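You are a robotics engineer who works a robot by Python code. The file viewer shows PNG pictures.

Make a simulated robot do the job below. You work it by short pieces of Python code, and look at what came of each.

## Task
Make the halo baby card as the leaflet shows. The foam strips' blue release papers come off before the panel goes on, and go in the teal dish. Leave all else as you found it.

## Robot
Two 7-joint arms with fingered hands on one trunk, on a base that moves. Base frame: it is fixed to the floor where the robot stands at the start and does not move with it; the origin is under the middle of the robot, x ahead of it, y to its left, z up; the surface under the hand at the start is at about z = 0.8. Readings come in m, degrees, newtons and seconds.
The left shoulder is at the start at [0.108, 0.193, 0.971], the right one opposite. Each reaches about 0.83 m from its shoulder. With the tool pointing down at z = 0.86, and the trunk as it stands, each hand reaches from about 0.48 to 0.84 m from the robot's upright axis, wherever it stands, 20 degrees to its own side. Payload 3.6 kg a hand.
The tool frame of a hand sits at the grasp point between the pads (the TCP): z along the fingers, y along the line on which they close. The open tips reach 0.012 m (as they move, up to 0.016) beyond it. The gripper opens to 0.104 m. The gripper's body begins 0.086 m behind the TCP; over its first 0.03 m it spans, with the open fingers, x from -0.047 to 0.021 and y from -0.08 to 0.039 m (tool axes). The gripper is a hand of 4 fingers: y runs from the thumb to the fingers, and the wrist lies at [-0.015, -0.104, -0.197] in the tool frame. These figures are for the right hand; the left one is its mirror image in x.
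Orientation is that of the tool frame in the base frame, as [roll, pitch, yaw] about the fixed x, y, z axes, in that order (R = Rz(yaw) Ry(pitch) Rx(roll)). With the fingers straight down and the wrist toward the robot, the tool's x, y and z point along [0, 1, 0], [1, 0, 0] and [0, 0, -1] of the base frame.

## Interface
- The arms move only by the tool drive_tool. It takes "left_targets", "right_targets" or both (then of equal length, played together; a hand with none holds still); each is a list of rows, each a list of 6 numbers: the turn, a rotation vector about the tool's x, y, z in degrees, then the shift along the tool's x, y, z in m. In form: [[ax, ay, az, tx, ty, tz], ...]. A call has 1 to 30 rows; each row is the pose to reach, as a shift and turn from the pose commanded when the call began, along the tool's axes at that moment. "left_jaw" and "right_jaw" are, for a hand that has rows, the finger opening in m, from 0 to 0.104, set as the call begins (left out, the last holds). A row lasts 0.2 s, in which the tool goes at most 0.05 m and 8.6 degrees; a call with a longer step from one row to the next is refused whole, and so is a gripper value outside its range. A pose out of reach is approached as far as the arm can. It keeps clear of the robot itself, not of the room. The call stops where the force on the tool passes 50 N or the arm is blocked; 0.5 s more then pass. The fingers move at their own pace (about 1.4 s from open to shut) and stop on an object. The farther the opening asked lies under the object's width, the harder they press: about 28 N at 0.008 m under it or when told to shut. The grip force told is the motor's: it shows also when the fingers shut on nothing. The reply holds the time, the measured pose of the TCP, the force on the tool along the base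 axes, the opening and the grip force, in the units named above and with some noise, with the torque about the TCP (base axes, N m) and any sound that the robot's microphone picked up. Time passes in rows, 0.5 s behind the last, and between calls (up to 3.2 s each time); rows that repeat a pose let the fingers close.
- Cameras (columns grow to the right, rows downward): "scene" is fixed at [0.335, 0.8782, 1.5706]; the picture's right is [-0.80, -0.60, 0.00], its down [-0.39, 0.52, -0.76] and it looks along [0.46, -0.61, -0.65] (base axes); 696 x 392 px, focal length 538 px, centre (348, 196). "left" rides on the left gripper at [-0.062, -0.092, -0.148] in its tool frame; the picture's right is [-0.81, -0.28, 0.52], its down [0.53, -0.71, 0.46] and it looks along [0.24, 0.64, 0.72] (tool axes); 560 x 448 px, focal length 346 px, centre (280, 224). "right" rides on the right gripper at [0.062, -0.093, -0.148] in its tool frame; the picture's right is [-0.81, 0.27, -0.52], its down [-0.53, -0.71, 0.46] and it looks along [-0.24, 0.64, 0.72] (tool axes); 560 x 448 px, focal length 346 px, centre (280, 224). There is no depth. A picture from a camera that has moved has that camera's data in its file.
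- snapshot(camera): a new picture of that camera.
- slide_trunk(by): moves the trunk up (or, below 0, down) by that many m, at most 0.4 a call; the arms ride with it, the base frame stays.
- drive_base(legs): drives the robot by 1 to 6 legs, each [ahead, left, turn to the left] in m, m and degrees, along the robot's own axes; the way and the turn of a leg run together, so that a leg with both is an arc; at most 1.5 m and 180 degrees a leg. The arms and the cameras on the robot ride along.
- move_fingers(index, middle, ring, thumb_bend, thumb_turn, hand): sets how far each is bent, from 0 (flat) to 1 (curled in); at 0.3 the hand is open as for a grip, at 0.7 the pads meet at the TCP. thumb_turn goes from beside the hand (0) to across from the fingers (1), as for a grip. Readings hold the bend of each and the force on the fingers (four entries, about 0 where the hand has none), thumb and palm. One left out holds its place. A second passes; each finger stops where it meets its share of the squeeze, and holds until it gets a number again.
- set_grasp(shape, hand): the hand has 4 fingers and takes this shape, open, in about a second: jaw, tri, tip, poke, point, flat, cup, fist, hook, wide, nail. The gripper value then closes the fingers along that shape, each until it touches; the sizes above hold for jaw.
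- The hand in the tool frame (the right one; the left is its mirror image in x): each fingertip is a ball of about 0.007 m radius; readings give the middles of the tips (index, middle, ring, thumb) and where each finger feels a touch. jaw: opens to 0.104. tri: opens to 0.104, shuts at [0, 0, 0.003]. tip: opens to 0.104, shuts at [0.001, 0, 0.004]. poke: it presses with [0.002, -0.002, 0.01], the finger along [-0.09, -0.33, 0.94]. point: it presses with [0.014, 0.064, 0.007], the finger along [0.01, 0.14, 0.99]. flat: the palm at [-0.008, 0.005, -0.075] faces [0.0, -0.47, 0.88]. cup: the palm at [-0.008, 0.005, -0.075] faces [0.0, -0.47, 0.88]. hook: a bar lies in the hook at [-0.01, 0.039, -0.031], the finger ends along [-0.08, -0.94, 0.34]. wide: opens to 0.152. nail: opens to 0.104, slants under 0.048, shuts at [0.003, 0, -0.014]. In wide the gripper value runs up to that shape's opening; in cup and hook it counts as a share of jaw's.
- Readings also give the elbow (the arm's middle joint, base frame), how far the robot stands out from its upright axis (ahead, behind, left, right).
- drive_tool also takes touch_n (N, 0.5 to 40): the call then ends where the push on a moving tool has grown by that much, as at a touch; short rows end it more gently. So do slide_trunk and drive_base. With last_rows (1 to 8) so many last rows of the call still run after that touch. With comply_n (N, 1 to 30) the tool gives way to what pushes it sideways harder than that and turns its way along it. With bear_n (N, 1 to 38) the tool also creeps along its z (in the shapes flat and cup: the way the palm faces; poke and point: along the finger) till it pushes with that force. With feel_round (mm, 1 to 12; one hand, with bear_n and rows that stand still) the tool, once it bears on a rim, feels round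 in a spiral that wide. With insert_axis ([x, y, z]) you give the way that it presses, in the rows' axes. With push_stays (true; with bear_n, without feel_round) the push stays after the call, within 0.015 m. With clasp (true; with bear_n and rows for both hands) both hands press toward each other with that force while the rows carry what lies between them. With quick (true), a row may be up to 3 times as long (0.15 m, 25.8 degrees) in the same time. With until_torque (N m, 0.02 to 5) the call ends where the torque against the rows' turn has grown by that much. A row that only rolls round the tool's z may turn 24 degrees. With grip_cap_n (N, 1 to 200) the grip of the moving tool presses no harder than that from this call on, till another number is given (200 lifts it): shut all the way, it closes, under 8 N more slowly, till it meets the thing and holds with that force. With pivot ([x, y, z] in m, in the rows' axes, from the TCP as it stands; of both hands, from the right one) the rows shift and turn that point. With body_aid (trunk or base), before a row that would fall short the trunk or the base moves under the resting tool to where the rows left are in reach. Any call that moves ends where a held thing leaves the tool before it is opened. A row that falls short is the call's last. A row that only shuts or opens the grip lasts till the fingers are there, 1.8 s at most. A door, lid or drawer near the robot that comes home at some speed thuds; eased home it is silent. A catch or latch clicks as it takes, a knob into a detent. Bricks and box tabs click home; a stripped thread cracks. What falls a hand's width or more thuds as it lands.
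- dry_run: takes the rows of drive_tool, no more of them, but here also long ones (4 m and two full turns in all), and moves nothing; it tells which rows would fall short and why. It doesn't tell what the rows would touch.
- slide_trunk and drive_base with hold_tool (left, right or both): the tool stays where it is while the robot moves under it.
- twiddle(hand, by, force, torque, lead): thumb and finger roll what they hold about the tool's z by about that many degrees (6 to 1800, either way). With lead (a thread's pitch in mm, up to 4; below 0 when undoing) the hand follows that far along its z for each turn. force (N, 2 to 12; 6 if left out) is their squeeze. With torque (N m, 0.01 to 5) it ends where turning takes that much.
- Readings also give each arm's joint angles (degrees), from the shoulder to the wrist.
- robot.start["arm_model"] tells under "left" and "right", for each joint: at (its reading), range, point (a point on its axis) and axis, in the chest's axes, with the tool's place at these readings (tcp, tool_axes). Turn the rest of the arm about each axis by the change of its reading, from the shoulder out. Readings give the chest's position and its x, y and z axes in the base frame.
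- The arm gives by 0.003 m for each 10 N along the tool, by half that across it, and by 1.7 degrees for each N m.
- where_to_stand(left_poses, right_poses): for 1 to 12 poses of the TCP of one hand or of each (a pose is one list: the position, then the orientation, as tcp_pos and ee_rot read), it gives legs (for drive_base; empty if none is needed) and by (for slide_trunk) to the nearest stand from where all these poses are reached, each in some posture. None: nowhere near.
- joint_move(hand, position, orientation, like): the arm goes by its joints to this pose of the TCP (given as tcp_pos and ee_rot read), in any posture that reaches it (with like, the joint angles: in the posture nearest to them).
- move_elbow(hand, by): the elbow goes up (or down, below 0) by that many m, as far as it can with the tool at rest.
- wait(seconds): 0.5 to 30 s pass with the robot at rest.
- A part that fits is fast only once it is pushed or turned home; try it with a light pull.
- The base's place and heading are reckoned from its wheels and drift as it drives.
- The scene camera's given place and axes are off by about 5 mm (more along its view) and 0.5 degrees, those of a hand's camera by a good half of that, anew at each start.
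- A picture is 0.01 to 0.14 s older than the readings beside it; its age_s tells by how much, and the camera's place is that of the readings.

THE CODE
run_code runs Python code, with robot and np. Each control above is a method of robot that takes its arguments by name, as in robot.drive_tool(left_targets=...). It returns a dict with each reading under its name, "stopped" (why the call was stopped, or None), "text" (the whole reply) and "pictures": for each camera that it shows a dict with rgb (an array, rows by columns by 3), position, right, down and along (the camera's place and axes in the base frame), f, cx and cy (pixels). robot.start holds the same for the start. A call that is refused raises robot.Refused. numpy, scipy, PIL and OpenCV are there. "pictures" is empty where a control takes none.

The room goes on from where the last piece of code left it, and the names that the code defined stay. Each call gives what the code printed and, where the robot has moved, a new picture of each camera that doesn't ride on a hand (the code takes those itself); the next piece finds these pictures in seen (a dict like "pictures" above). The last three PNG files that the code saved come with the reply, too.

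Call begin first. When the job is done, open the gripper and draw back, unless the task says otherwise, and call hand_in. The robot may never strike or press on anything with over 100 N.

Request:
begin()

```text
The code runs in /workdir/runs/start0.
clock: 0.0
left_tcp_pos: [0.5314, 0.2374, 0.9555]
left_ee_rot: [180.0, 0.0, 90.0]
left_force: [0.0, -0.1, -0.3]
left_torque: [-0.02, 0.03, 0.0]
left_grip_width: 0.1037
left_grip_force: 0.2
left_shape: jaw
left_bend: [0.3, 0.3, 0.3, 0.3, 0.97]
left_finger forces: [0.0, 0.1, 0.0, 0.0, 0.0, 0.1]
left_fingertips: [[-0.0066, 0.0582, 0.0025], [0.0107, 0.0584, 0.0042], [0.0282, 0.0601, 0.0002], [-0.0003, -0.0593, 0.002]]
left_joint angles: [114.1, 48.6, -30.5, 115.1, 65.2, -115.2, 43.5]
left_elbow: [0.3233, 0.4176, 0.9373]
right_tcp_pos: [0.5712, -0.1615, 1.0138]
right_ee_rot: [-180.0, 0.0, 89.9]
right_force: [0.4, -0.9, 0.3]
right_torque: [0.01, 0.0, -0.02]
right_grip_width: 0.1033
right_grip_force: 0.1
right_shape: jaw
right_bend: [0.3, 0.3, 0.3, 0.3, 0.97]
right_finger forces: [0.0, 0.0, 0.0, 0.0, 0.1, 0.1]
right_fingertips: [[0.0055, 0.0578, 0.003], [-0.0115, 0.0588, 0.0044], [-0.0277, 0.0593, -0.0005], [0.0004, -0.0588, 0.0012]]
right_joint angles: [135.8, 38.0, -51.2, 99.8, -111.8, 110.9, -130.6]
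right_elbow: [0.3627, -0.3687, 1.0199]
trunk travel left (down, up): [-0.2, 0.336]
robot x, y, heading: [-0.0007, -0.0025, -0.1]
stands out: [0.647, 0.297, 0.496, 0.445]
chest position: [0.0922, 0.001, 0.9849]
chest axes: [[0.7722, 0.0, -0.6354], [0.0, 1.0, 0.0], [0.6354, 0.0, 0.7722]]
at 0 s; pictures: scene
```

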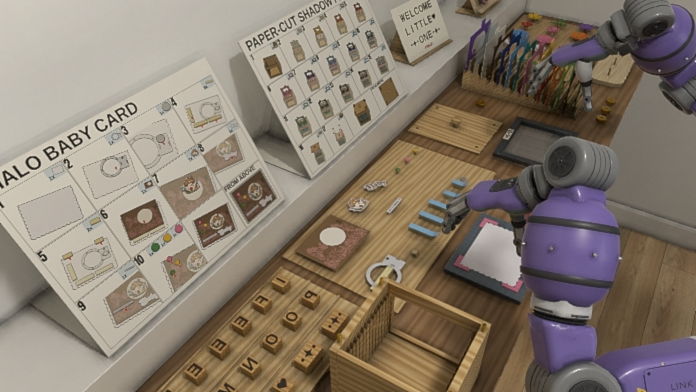

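```python
from PIL import Image
import os
def save(p,name,scale=1):
    im=Image.fromarray(p['rgb'])
    if scale!=1: im=im.resize((int(im.width*scale),int(im.height*scale)),Image.LANCZOS)
    im.save(name)
def snap(c):
    r=robot.snapshot(camera=c)
    return r['pictures'][c]
ps={c:snap(c) for c in ['scene','left','right']}
save(ps['scene'],'scene.png',2.5);save(ps['left'],'left.png',2);save(ps['right'],'right.png',2)
for c in ps: print(c,{k:v for k,v in ps[c].items() if k!='rgb'})
print(robot.start['arm_model'])
print([k for k in robot.start])
```

```text
scene {'position': array([0.335 , 0.8782, 1.5706]), 'right': array([-0.8023, -0.5969,  0.    ]), 'down': array([-0.385 ,  0.5175, -0.7642]), 'along': array([ 0.4561, -0.6132, -0.645 ]), 'f': 538.5, 'cx': 348.0, 'cy': 196.0, 'age_s': 0.09}
left {'position': array([0.4383, 0.1747, 1.1057]), 'right': array([-0.2735, -0.8109, -0.5173]), 'down': array([-0.7148,  0.5312, -0.4548]), 'along': array([ 0.6437,  0.2454, -0.725 ]), 'f': 345.6, 'cx': 280.0, 'cy': 224.0, 'age_s': 0.088}
right {'position': array([ 0.4792, -0.1008,  1.1609]), 'right': array([ 0.2744, -0.8097,  0.5187]), 'down': array([-0.713 , -0.5332, -0.4553]), 'along': array([ 0.6452, -0.245 , -0.7236]), 'f': 345.6, 'cx': 280.0, 'cy': 224.0, 'age_s': 0.079}
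{'left': {'at': [114.06, 48.59, -30.53, 115.13, 65.22, -115.17, 43.48], 'range': [[-66.0, 170.0], [-23.0, 147.0], [-147.0, 147.0], [2.0, 144.0], [-164.0, 164.0], [-115.0, 115.0], [-172.0, 172.0]], 'point': [[0.02, 0.1246, 0.0], [0.02, 0.1926, 0.0], [0.0765, 0.2628, 0.0252], [0.2083, 0.4168, 0.1116], [0.2003, 0.375, 0.1984], [0.1495, 0.2531, 0.343], [0.203, 0.2531, 0.3301]], 'axis': [[0.0, -1.0, 0.0], [-0.4078, 0.0, 0.9131], [-0.604, -0.75, -0.2697], [0.797, -0.5698, -0.2004], [0.2596, 0.6227, -0.7381], [-0.1611, -0.7257, -0.6689], [-0.9722, 0.0, 0.2342]], 'slides': [False, False, False, False, False, False, False], 'tcp': [0.3555, 0.2381, 0.2571], 'tool_axes': [[-0.0001, 1.0, -0.0001], [0.7721, 0.0001, 0.6355], [0.6355, 0.0, -0.7721]]}, 'right': {'at': [135.75, 37.99, -51.21, 99.75, -111.82, 110.94, -130.55], 'range': [[-66.0, 170.0], [-23.0, 147.0], [-147.0, 147.0], [2.0, 144.0], [-164.0, 164.0], [-115.0, 115.0], [-172.0, 172.0]], 'point': [[0.02, -0.1246, 0.0], [0.02, -0.1926, 0.0], [0.0715, -0.2502, 0.0528], [0.1882, -0.3668, 0.1989], [0.1846, -0.316, 0.2811], [0.1443, -0.177, 0.4131], [0.1978, -0.177, 0.4002]], 'axis': [[0.0, -1.0, 0.0], [0.7163, 0.0, -0.6978], [0.5499, -0.6156, 0.5645], [-0.8274, -0.4937, 0.2677], [-0.2054, 0.7097, 0.6739], [-0.1776, 0.6501, -0.7388], [0.9723, -0.0001, -0.2339]], 'slides': [False, False, False, False, False, False, False], 'tcp': [0.3503, -0.1621, 0.3272], 'tool_axes': [[0.0001, 1.0, -0.0001], [0.7719, 0.0, 0.6357], [0.6357, -0.0001, -0.7719]]}}
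['stopped', 'text', 'clock', 'left_tcp_pos', 'left_ee_rot', 'left_force', 'left_torque', 'left_grip_width', 'left_grip_force', 'left_shape', 'left_bend', 'left_finger forces', 'left_fingertips', 'left_joint angles', 'left_elbow', 'right_tcp_pos', 'right_ee_rot', 'right_force', 'right_torque', 'right_grip_width', 'right_grip_force', 'right_shape', 'right_bend', 'right_finger forces', 'right_fingertips', 'right_joint angles', 'right_elbow', 'trunk travel left (down, up)', 'robot x, y, heading', 'stands out', 'chest position', 'chest axes', 'pictures', 'arm_model']
at 0 s; pictures: scene.png, left.png, right.png
```

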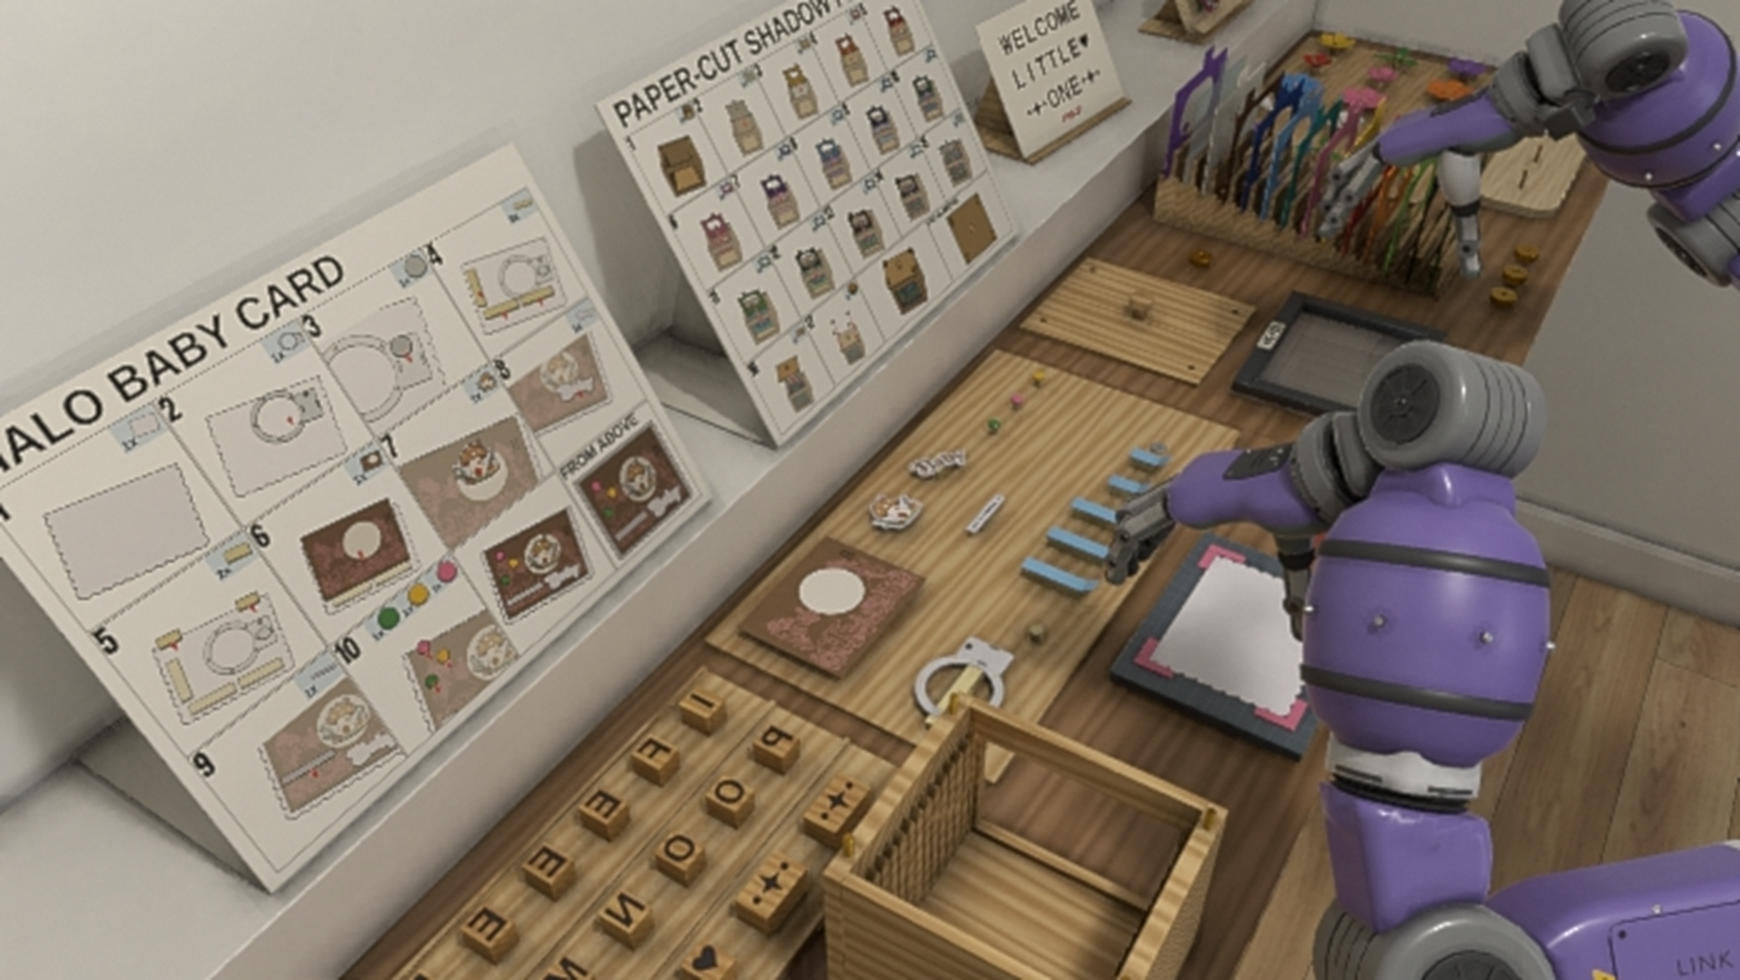

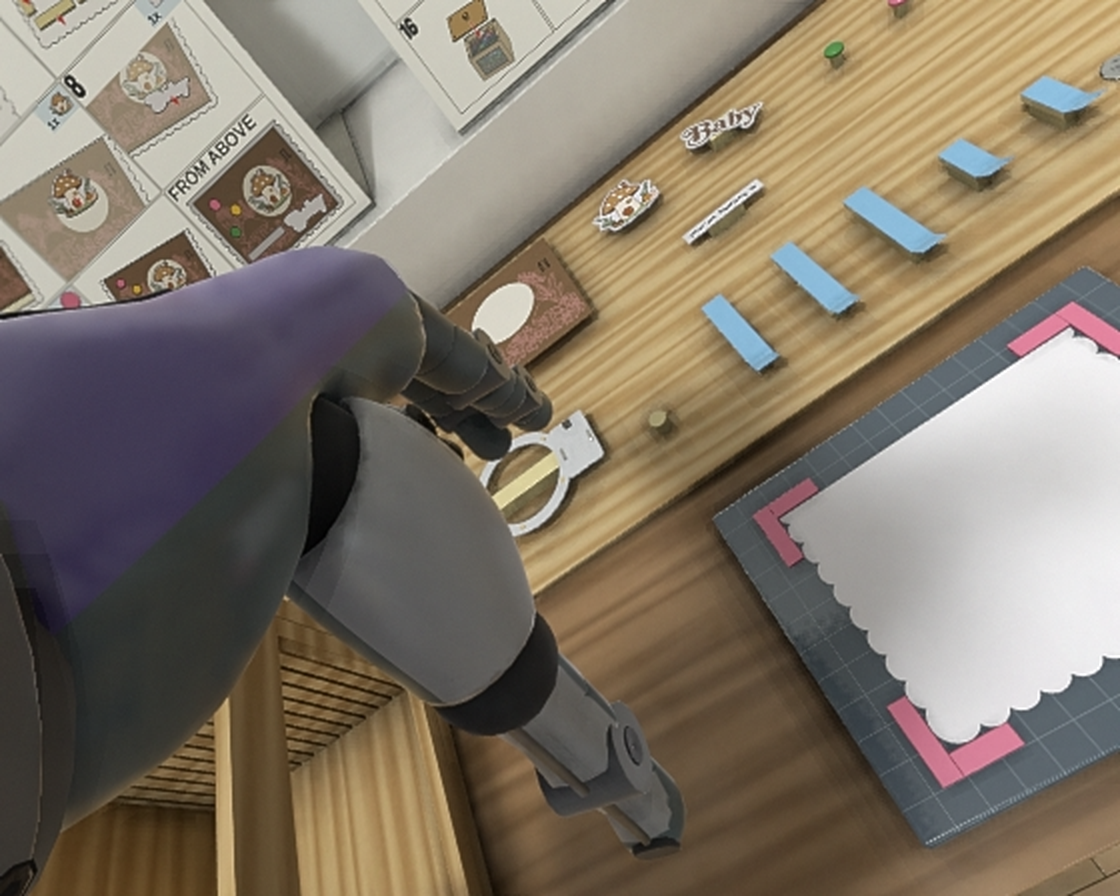

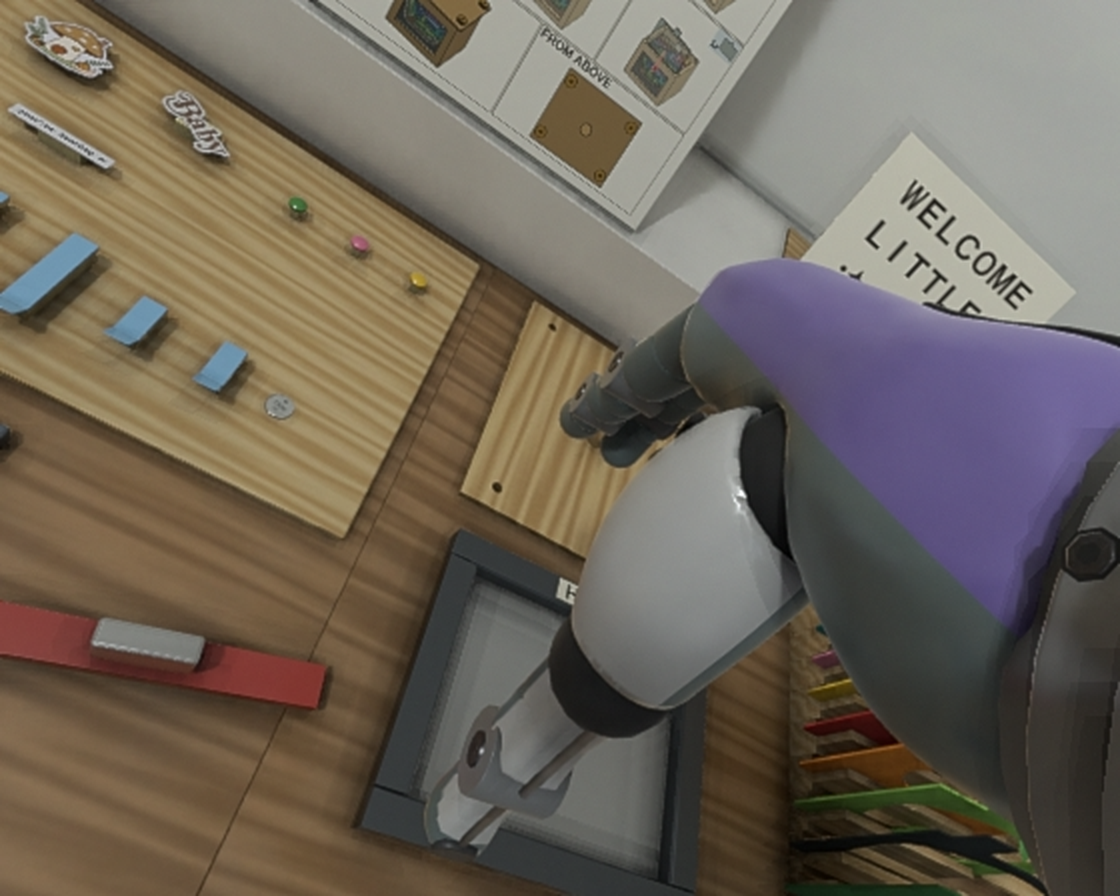

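```python
from scipy.spatial.transform import Rotation as Rot
import cv2
def ray(p,u,v):
    d=np.array(p['along'])+np.array(p['right'])*(u-p['cx'])/p['f']+np.array(p['down'])*(v-p['cy'])/p['f']
    return np.array(p['position'],float),d/np.linalg.norm(d)
def onz(p,u,v,z):
    o,d=ray(p,u,v); return o+d*(z-o[2])/d[2]
def proj(p,X):
    d=np.array(X,float)-p['position']; a=d@p['along']
    return np.stack([p['cx']+p['f']*(d@p['right'])/a,p['cy']+p['f']*(d@p['down'])/a],-1)
def tri(obs):
    A=np.zeros((3,3));b=np.zeros(3)
    for p,u,v in obs:
        o,d=ray(p,u,v);M=np.eye(3)-np.outer(d,d);A+=M;b+=M@o
    X=np.linalg.solve(A,b)
    return X,[np.round(proj(p,X)-[u,v],1).tolist() for p,u,v in obs]
np.set_printoptions(precision=4,suppress=True,linewidth=150)
S,L,R_=ps['scene'],ps['left'],ps['right']
print('leaflet br',tri([(S,284,200),(L,185,101.5)]))
print('green',tri([(S,993/2.5,425/2.5),(L,417,25),(R_,148.5,103)]))
print('green',tri([(L,417,25),(R_,148.5,103)]))
print('mat corner',tri([(S,1113/2.5,672/2.5),(L,357,259)]))
print('peg',tri([(S,1036/2.5,629/2.5),(L,329,208)]))
print('board corner',tri([(S,995/2.5,350/2.5),(R_,240,132)]))
X,_=tri([(S,284,200),(L,185,101.5)])
print(onz(S,110,356,X[2]))
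def ortho(p,x0,x1,y0,y1,z,res=0.0005):
    # image up = +x, image left=+y
    xs=np.arange(x1,x0,-res);ys=np.arange(y1,y0,-res)
    XX,YY=np.meshgrid(xs,ys,indexing='ij')
    P=np.stack([XX,YY,np.full_like(XX,z)],-1)
    uv=proj(p,P).astype(np.float32)
    return cv2.remap(p['rgb'],uv[...,0]-0.5,uv[...,1]-0.5,cv2.INTER_CUBIC)
Image.fromarray(ortho(S,0.3,1.1,-0.6,0.8,0.8,0.001)).save('o.png')
```

```text
leaflet br (array([0.9101, 0.3138, 0.8958]), [[-0.2, -2.9], [1.0, 4.1]])
green (array([0.8375, 0.0134, 0.8171]), [[-0.3, -2.2], [1.5, 4.8], [-0.4, -1.2]])
green (array([0.8367, 0.0124, 0.8208]), [[1.9, 1.8], [0.7, -2.4]])
mat corner (array([0.6028, 0.2147, 0.8111]), [[-1.4, -2.0], [1.7, 4.5]])
peg (array([0.6701, 0.215 , 0.8166]), [[-1.0, -2.1], [1.1, 4.0]])
board corner (array([ 0.9101, -0.1053,  0.8028]), [[-0.3, -0.8], [-1.0, 1.0]])
[0.8738 0.7268 0.8958]
at 0 s; pictures: o.png
```

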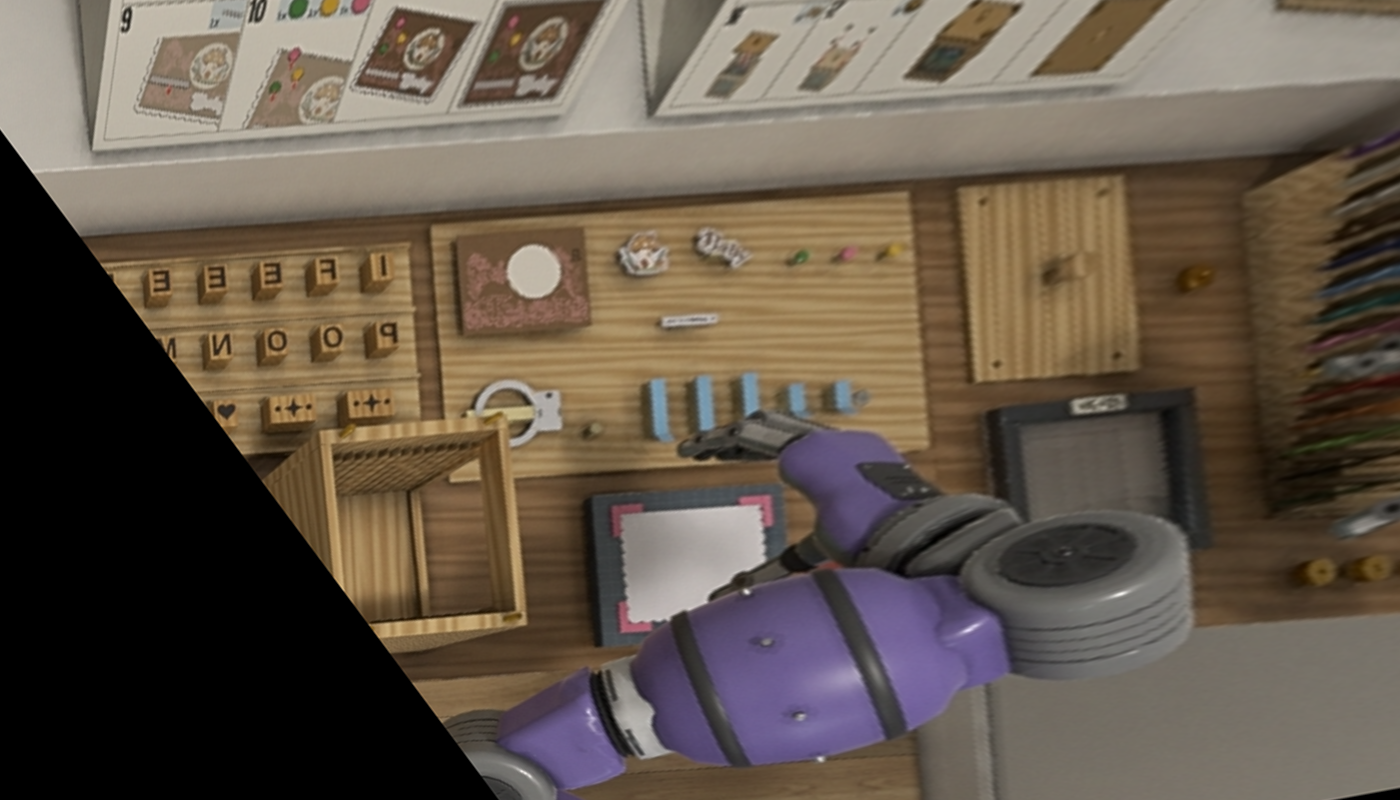

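```python
ST={'r':robot.start}
def upd(r):
    ST['r']=r; return r
def pose(h,r=None):
    r=r or ST['r']
    return np.array(r[h+'_tcp_pos'],float),Rot.from_euler('xyz',r[h+'_ee_rot'],degrees=True).as_matrix()
def eul(R): return Rot.from_matrix(R).as_euler('xyz',degrees=True)
def rows_to(h,way,step=0.03,astep=7.0,hold=0,start=None):
    p0,R0=start or pose(h)
    rows=[];pc,Rc=p0,R0
    for p,R in way:
        p=np.array(p,float) if p is not None else pc
        R=Rc if R is None else R
        rv=Rot.from_matrix(Rc.T@R).as_rotvec()
        n=max(1,int(np.ceil(max(np.linalg.norm(p-pc)/step,np.degrees(np.linalg.norm(rv))/astep)-1e-6)))
        for i in range(1,n+1):
            pi=pc+(p-pc)*i/n;Ri=Rc@Rot.from_rotvec(rv*i/n).as_matrix()
            rows.append(list(Rot.from_matrix(R0.T@Ri).as_rotvec(degrees=True))+list(R0.T@(pi-p0)))
        pc,Rc=p,R
    rows+= [rows[-1]]*hold
    return [[float(x) for x in r] for r in rows]
def brief(h,r=None):
    r=r or ST['r']
    print(h,'pos',r[h+'_tcp_pos'],'rot',r[h+'_ee_rot'],'F',r[h+'_force'],'w',r[h+'_grip_width'],'gf',r[h+'_grip_force'],'ff',r[h+'_finger forces'],'el',r[h+'_elbow'],'stop',r['stopped'])
def dry(h,way,**k):
    r=robot.dry_run(**{h+'_targets':rows_to(h,way,step=k.get('step',0.05),astep=k.get('astep',12))[-30:]})
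    return r['text']
def move(h,p=None,R=None,jaw=None,step=0.03,astep=7.0,hold=0,way=None,quiet=False,**kw):
    way=way or [(p,R)]
    rows=rows_to(h,way,step,astep,hold)
    if len(rows)>30:
        # split
        p0,R0=pose(h)
        absr=[(p0+R0@np.array(r[3:]),R0@Rot.from_rotvec(r[:3],degrees=True).as_matrix()) for r in rows]
        for i in range(0,len(absr),24):
            r=move(h,way=absr[i:i+24],jaw=jaw if i==0 else None,step=min(0.049,step*1.5),astep=8.4,quiet=True,**kw)
            if r['stopped']: break
        if not quiet: brief(h)
        return r
    a={h+'_targets':rows}
    if jaw is not None: a[h+'_jaw']=float(jaw)
    r=upd(robot.drive_tool(**a,**kw))
    if not quiet or r['stopped']: brief(h)
    return r
def Rz(d): return Rot.from_euler('z',d,degrees=True).as_matrix()
def Ry(d): return Rot.from_euler('y',d,degrees=True).as_matrix()
def Rx(d): return Rot.from_euler('x',d,degrees=True).as_matrix()
RD=np.array([[0,1,0],[1,0,0],[0,0,-1.]]).T
def snap(c):
    r=robot.snapshot(camera=c)
    if 'left_tcp_pos' in r: upd(r)
    p=r['pictures'][c]
    p['poses']={h:pose(h) for h in ['left','right']}
    p['cam']=c
    return p
r=robot.snapshot(camera='left');print(r['text'])
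CAM={}
for h in ['left','right']:
    p=snap(h);pp,RR=pose(h)
    CAM[h]=(RR.T@(p['position']-pp),RR.T@np.stack([p['right'],p['down'],p['along']],1));print(CAM[h])
R1=Rz(10)@Ry(-15)@RD
print(dry('left',[([0.55,0.25,1.12],RD),([0.74,0.50,1.12],R1)]))
```

```text
taken
(array([-0.0627, -0.0931, -0.1502]), array([[-0.8109,  0.5312,  0.2454],
       [-0.2735, -0.7148,  0.6437],
       [ 0.5173,  0.4548,  0.725 ]]))
(array([ 0.0605, -0.0921, -0.1471]), array([[-0.8092, -0.5344, -0.2439],
       [ 0.2758, -0.7121,  0.6456],
       [-0.5187,  0.4553,  0.7236]]))
left hand would fall short: row 10, 11 (row 10: the arm is stretched; short by 0.024 m and 1.0 degrees; no clear posture reaches the last pose from here; it does with the base 0.1 m ahead and 0.0 to the left and the trunk moved by 0.15; it does with the tool turned by [24.0, -17.0, 5.0] degrees about the base axes; with body_aid the robot looks for a place from which the rows are in reach)
left fingertips at the last pose, as now bent (base frame): [[0.796, 0.505, 1.133], [0.795, 0.522, 1.132], [0.792, 0.538, 1.136], [0.684, 0.491, 1.104]]
at 0 s; pictures: scene
```

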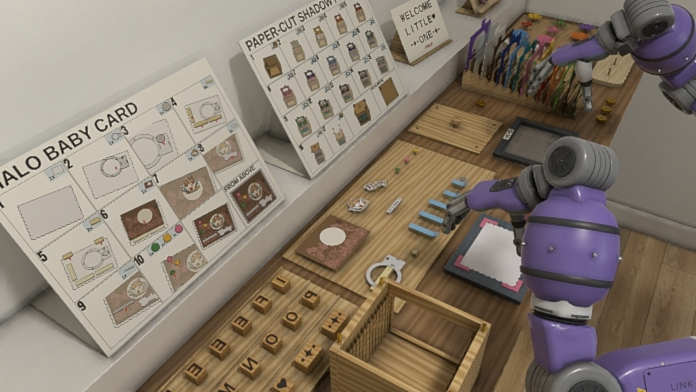

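```python
R1=Rz(10)@Ry(-30)@RD
way=[([0.55,0.25,1.10],RD),([0.70,0.48,1.13],R1)]
print(dry('left',way))
move('left',way=way)
p=snap('left');save(p,'left.png',2)
```

```text
every row is in reach
left fingertips at the last pose, as now bent (base frame): [[0.751, 0.484, 1.157], [0.75, 0.501, 1.157], [0.746, 0.517, 1.161], [0.65, 0.472, 1.1]]
left pos [0.6971, 0.4822, 1.1312] rot [150.0, -0.1, 99.8] F [0.1, 0.1, -0.2] w 0.1037 gf 0.0 ff [0.0, 0.0, 0.1, 0.0, 0.0, 0.0] el [0.3082, 0.4214, 1.0427] stop None
at 4 s; pictures: scene, left.png
```

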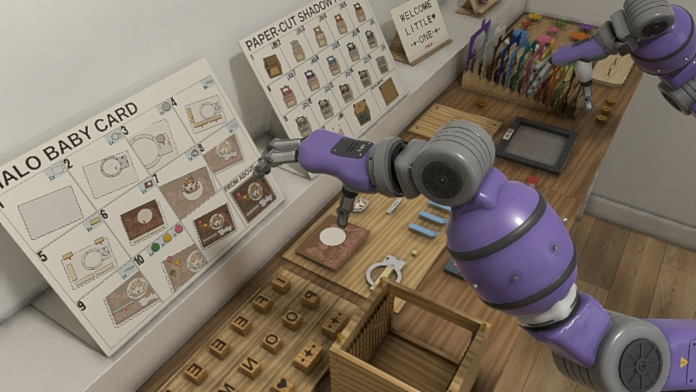

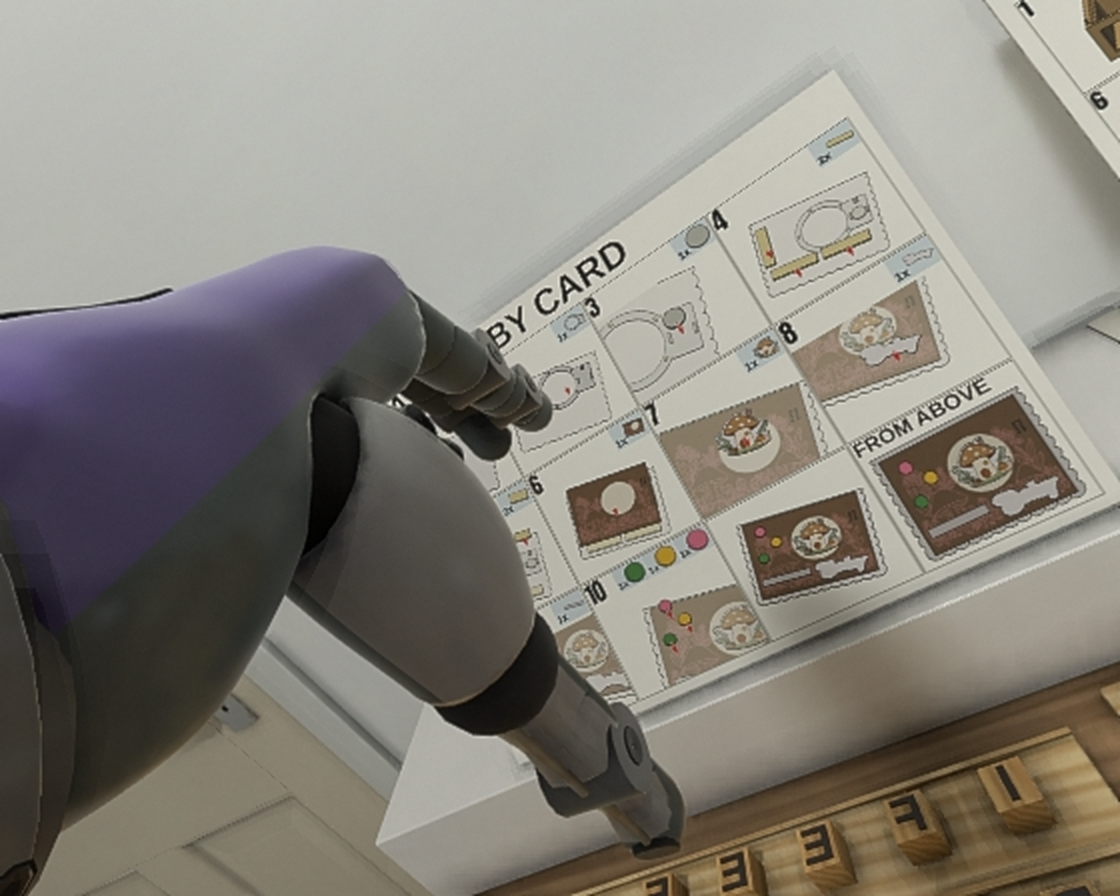

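```python
L1=p
tr,e=tri([(S,206,58),(L1,417,35.5)]);print(tr,e)
br,e=tri([(S,284,200),(L,185,101.5),(L1,558,250)]);print(br,e)
bl=onz(S,110,356,br[2]);print(bl)
R1=Rz(10)@Ry(-30)@RD
for pp,RR in [([0.80,0.48,1.10],R1),([0.84,0.5,1.08],Rz(20)@Ry(-35)@RD),([0.82,0.65,1.08],Rz(20)@Ry(-35)@RD)]:
    print(dry('left',[(pp,RR)]))
```

```text
[1.0471 0.3283 1.1574] [[1.1, -2.9], [-0.9, 4.9]]
[0.9126 0.3151 0.8972] [[-1.7, -3.6], [-0.5, 3.1], [4.8, 3.2]]
[0.8727 0.7271 0.8972]
left hand would fall short: row 3 (row 3: the arm is stretched; short by 0.03 m and 0.0 degrees; no clear posture reaches the last pose from here; it does with the base 0.1 m ahead and 0.0 to the left; it does with the tool turned by [22.0, -18.0, 11.0] degrees about the base axes; with body_aid the robot looks for a place from which the rows are in reach)
left fingertips at the last pose, as now bent (base frame): [[0.854, 0.482, 1.126], [0.853, 0.499, 1.126], [0.848, 0.516, 1.13], [0.753, 0.47, 1.069]]
left hand would fall short: row 3, 4 (row 3: the arm is stretched; short by 0.015 m and 1.0 degrees; no clear posture reaches the last pose from here; it does with the base 0.1 m ahead and 0.0 to the left; with body_aid the robot looks for a place from which the rows are in reach)
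left fingertips at the last pose, as now bent (base frame): [[0.891, 0.51, 1.111], [0.886, 0.527, 1.11], [0.879, 0.542, 1.114], [0.798, 0.483, 1.044]]
left hand would fall short: row 2, 3, 4, 5 (row 2: the arm is stretched; short by 0.007 m and 0.0 degrees; no clear posture reaches the last pose from here; it does with the base 0.2 m ahead and 0.0 to the left; with body_aid the robot looks for a place from which the rows are in reach)
left fingertips at the last pose, as now bent (base frame): [[0.87, 0.66, 1.11], [0.865, 0.677, 1.11], [0.858, 0.692, 1.114], [0.777, 0.632, 1.044]]
at 4 s; pictures: scene
```

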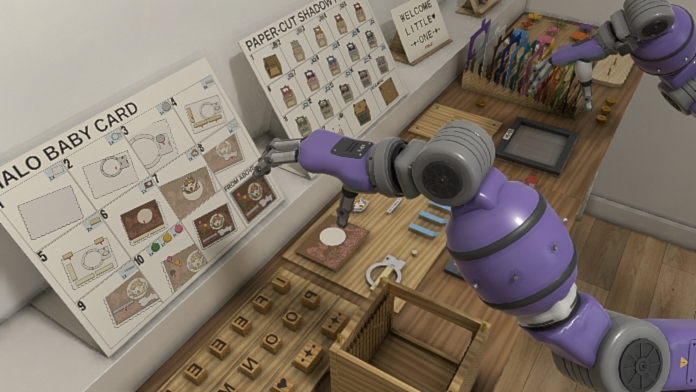

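```python
ex=(br-bl);W=np.linalg.norm(ex);ex/=W
ey=tr-br;ey-=ex*(ey@ex);H=np.linalg.norm(ey);ey/=H
print(W,H,np.cross(ex,ey))
def rectleaf(p,u0=-0.01,u1=0.43,v0=-0.01,v1=0.31,res=0.0003):
    us=np.arange(u0,u1,res);vs=np.arange(v1,v0,-res)
    VV,UU=np.meshgrid(vs,us,indexing='ij')
    P=bl+UU[...,None]*ex+VV[...,None]*ey
    uv=proj(p,P).astype(np.float32)
    return cv2.remap(p['rgb'],uv[...,0]-0.5,uv[...,1]-0.5,cv2.INTER_LANCZOS4)
R2=Rz(25)@Ry(-30)@RD
print(dry('left',[([0.78,0.55,1.08],R2)]))
move('left',[0.78,0.55,1.08],R2)
p=snap('left');L2=p;save(p,'left.png',2)
Image.fromarray(rectleaf(p)).save('leaf.png')
```

```text
0.4139406888940078 0.2931852655865071 [-0.8834 -0.0856  0.4607]
left hand would fall short: row 3 (row 3: the arm is stretched; short by 0.025 m and 3.0 degrees; no clear posture reaches the last pose from here; it does with the base 0.1 m ahead and 0.0 to the left; it does with the tool turned by [13.0, -27.0, 0.0] degrees about the base axes; with body_aid the robot looks for a place from which the rows are in reach)
left fingertips at the last pose, as now bent (base frame): [[0.831, 0.565, 1.106], [0.825, 0.581, 1.106], [0.817, 0.596, 1.11], [0.737, 0.527, 1.048]]
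left pos [0.766, 0.5333, 1.088] rot [150.0, -0.1, 112.3] F [0.4, -0.2, 1.7] w 0.1037 gf 0.1 ff [0.1, 0.1, 0.1, 0.0, 0.0, 0.1] el [0.3592, 0.3357, 1.0949] stop None
at 5 s; pictures: scene, left.png, leaf.png
```

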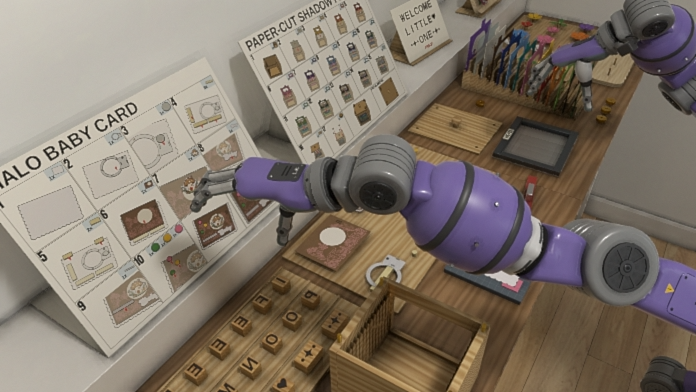

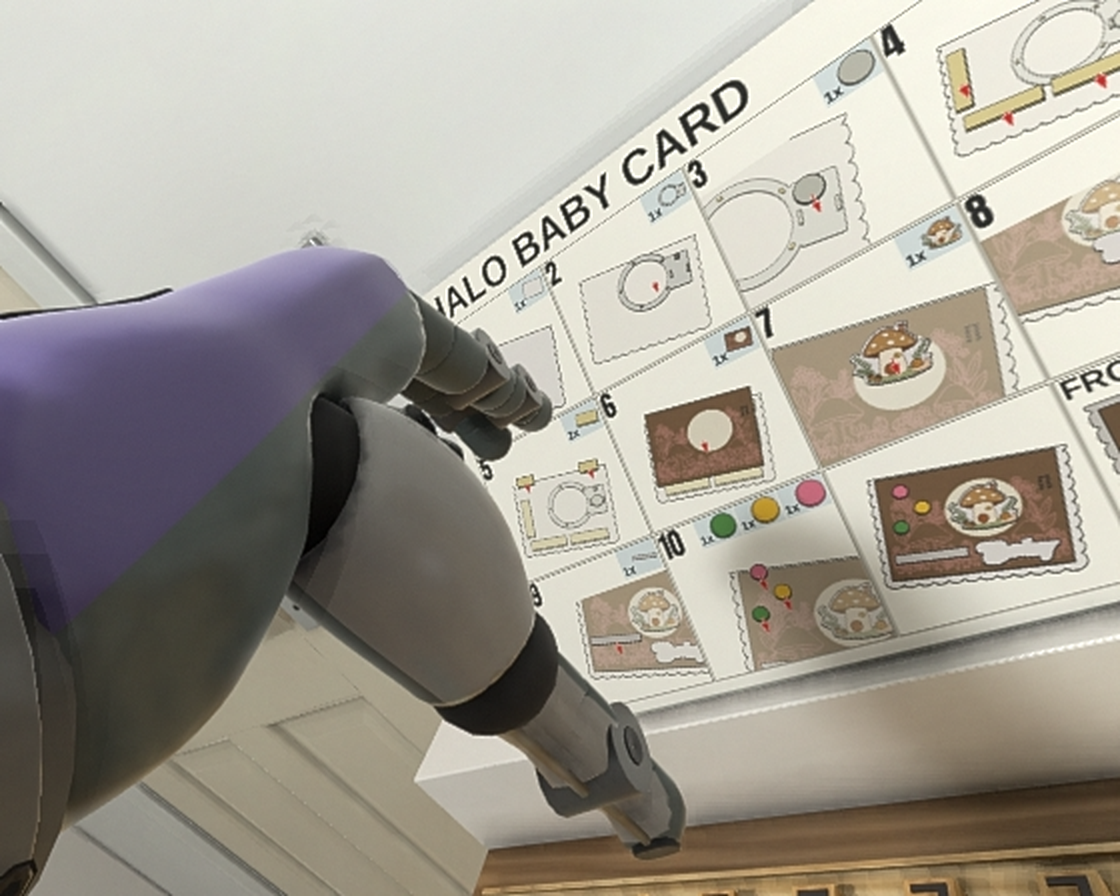

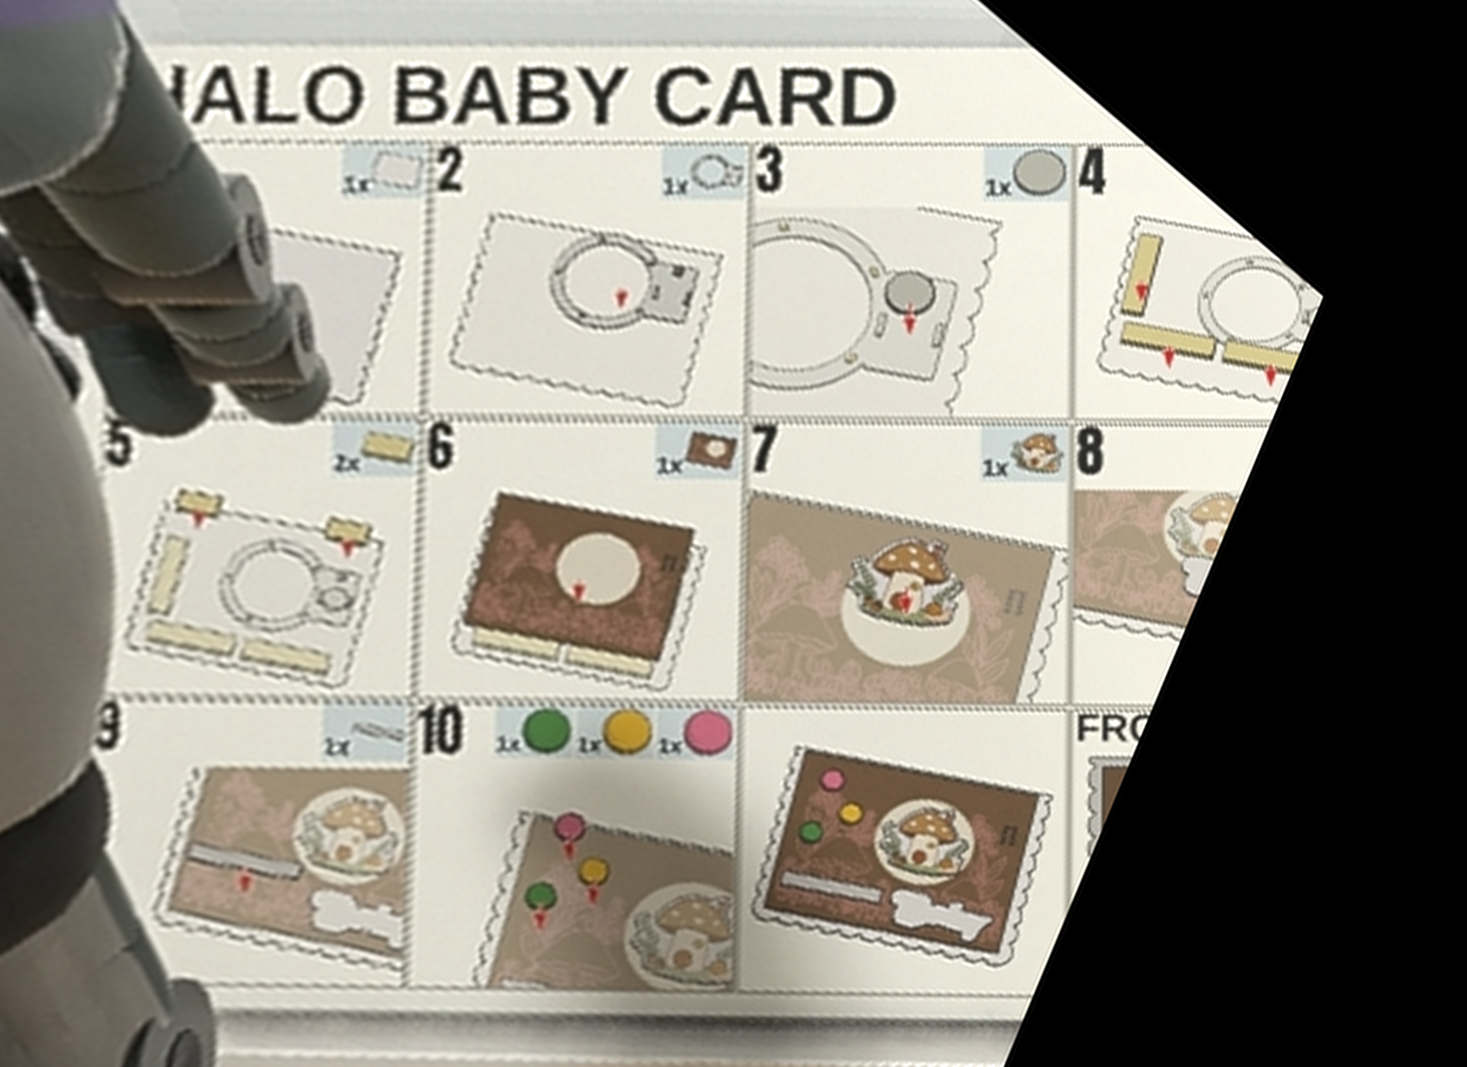

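```python
move('left',[0.66,0.42,1.13],Rz(10)@Ry(-20)@RD)
way=[([0.52,-0.1,1.10],Ry(20)@RD)]
print(dry('right',way))
way=[([0.46,-0.05,1.10],RD)]
print(dry('right',way))
```

```text
left pos [0.6594, 0.4217, 1.1296] rot [159.8, 0.1, 100.2] F [0.7, 0.0, -0.7] w 0.1037 gf 0.1 ff [0.1, 0.0, 0.1, 0.1, 0.1, 0.0] el [0.3071, 0.4191, 1.0535] stop None
every row is in reach
right fingertips at the last pose, as now bent (base frame): [[0.574, -0.094, 1.078], [0.574, -0.111, 1.076], [0.576, -0.128, 1.08], [0.464, -0.101, 1.118]]
every row is in reach
right fingertips at the last pose, as now bent (base frame): [[0.518, -0.045, 1.097], [0.519, -0.062, 1.096], [0.519, -0.079, 1.1], [0.401, -0.051, 1.098]]
at 7 s; pictures: scene
```

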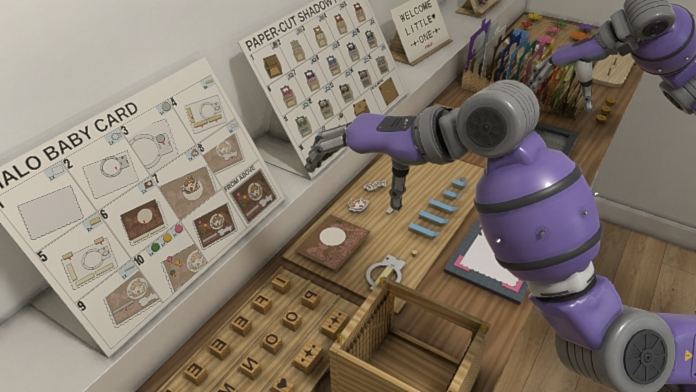

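```python
move('right',[0.48,-0.07,1.10],Ry(15)@RD)
p=snap('right');save(p,'right.png',2);Ra=p
Image.fromarray(ortho(p,0.2,1.0,-0.5,0.6,0.8,0.001)).save('o.png')
```

```text
right pos [0.4798, -0.0702, 1.1006] rot [-165.2, 0.3, 89.9] F [0.2, -0.1, 0.0] w 0.1038 gf 0.0 ff [0.0, 0.0, 0.0, 0.0, 0.1, 0.0] el [0.3446, -0.3015, 1.1472] stop None
at 8 s; pictures: scene, right.png, o.png
```

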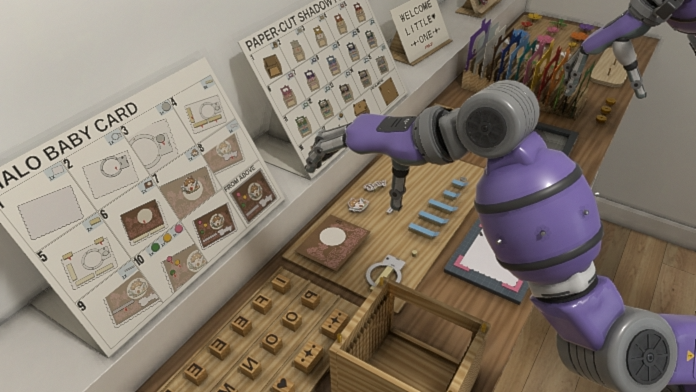

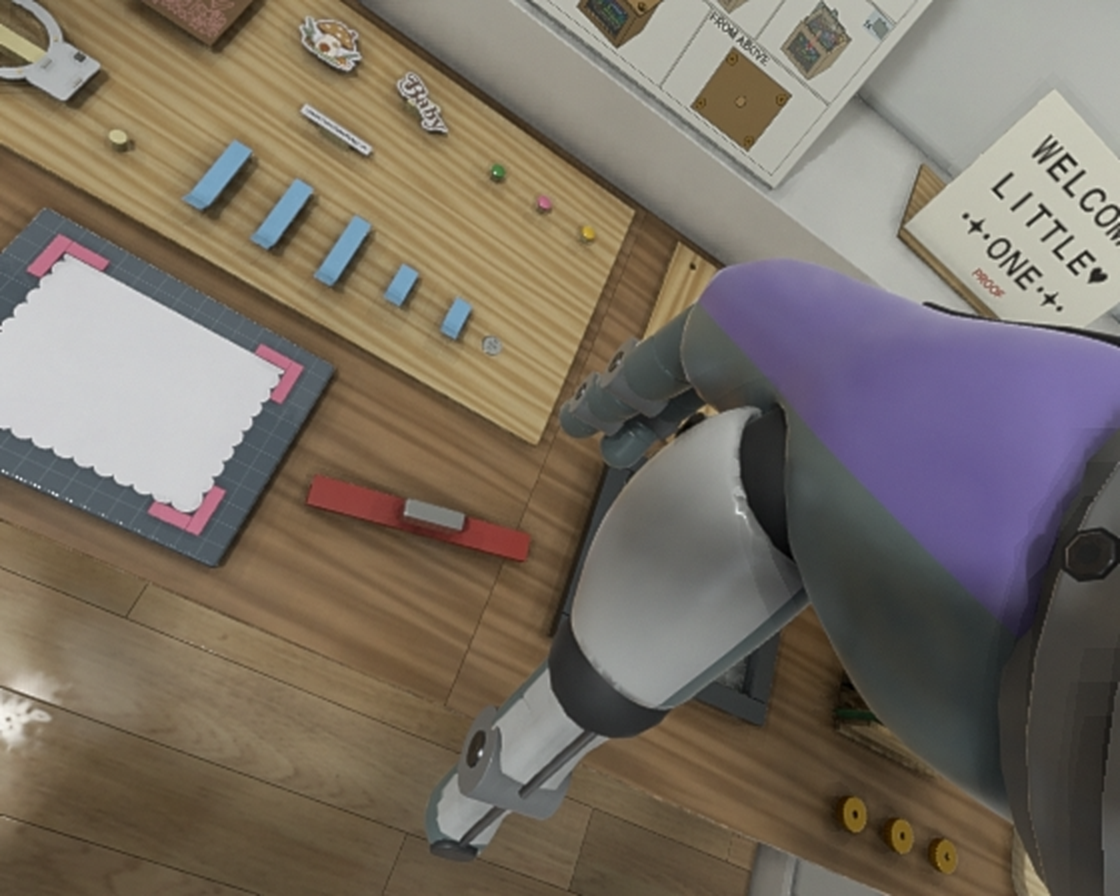

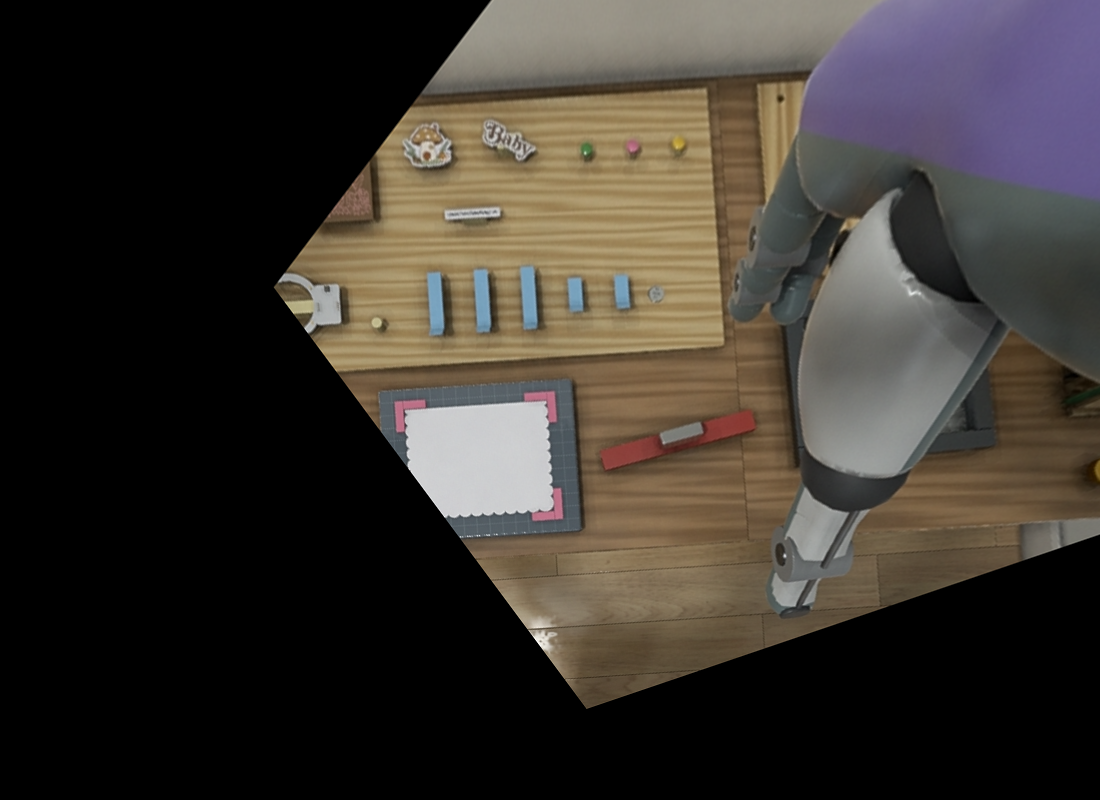

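```python
way=[([0.48,0.55,1.17],Rz(50)@RD)]
print(dry('left',way))
move('left',way=way)
p=snap('left');save(p,'left.png',2)
way=[([0.45,-0.40,1.17],Rz(-55)@Ry(-10)@RD)]
print(dry('right',way))
move('right',way=way)
p=snap('right');save(p,'right.png',2)
```

```text
every row is in reach
left fingertips at the last pose, as now bent (base frame): [[0.523, 0.591, 1.169], [0.511, 0.603, 1.168], [0.498, 0.615, 1.172], [0.443, 0.506, 1.17]]
left pos [0.4808, 0.5508, 1.1739] rot [-179.8, -0.2, 140.0] F [-0.1, 0.3, 0.4] w 0.1037 gf 0.0 ff [0.0, 0.0, 0.1, 0.0, 0.1, 0.0] el [0.3386, 0.3085, 1.147] stop None
right hand would fall short: row 2, 3, 4, 5, 6, 7 (row 2: joint 1, 6 at its end (1 is at the shoulder); short by 0.049 m and 9.0 degrees; another posture of the arm reaches the last pose; with body_aid the robot looks for a place from which the rows are in reach)
right fingertips at the last pose, as now bent (base frame): [[0.49, -0.444, 1.176], [0.477, -0.455, 1.175], [0.462, -0.464, 1.179], [0.418, -0.353, 1.157]]
right pos [0.4761, -0.118, 1.1097] rot [-168.5, 1.2, 82.4] F [0.2, 0.1, 0.3] w 0.1038 gf 0.2 ff [0.1, 0.1, 0.0, 0.1, 0.0, 0.0] el [0.3161, -0.3353, 1.1538] stop None
at 14 s; pictures: scene, left.png, right.png
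```

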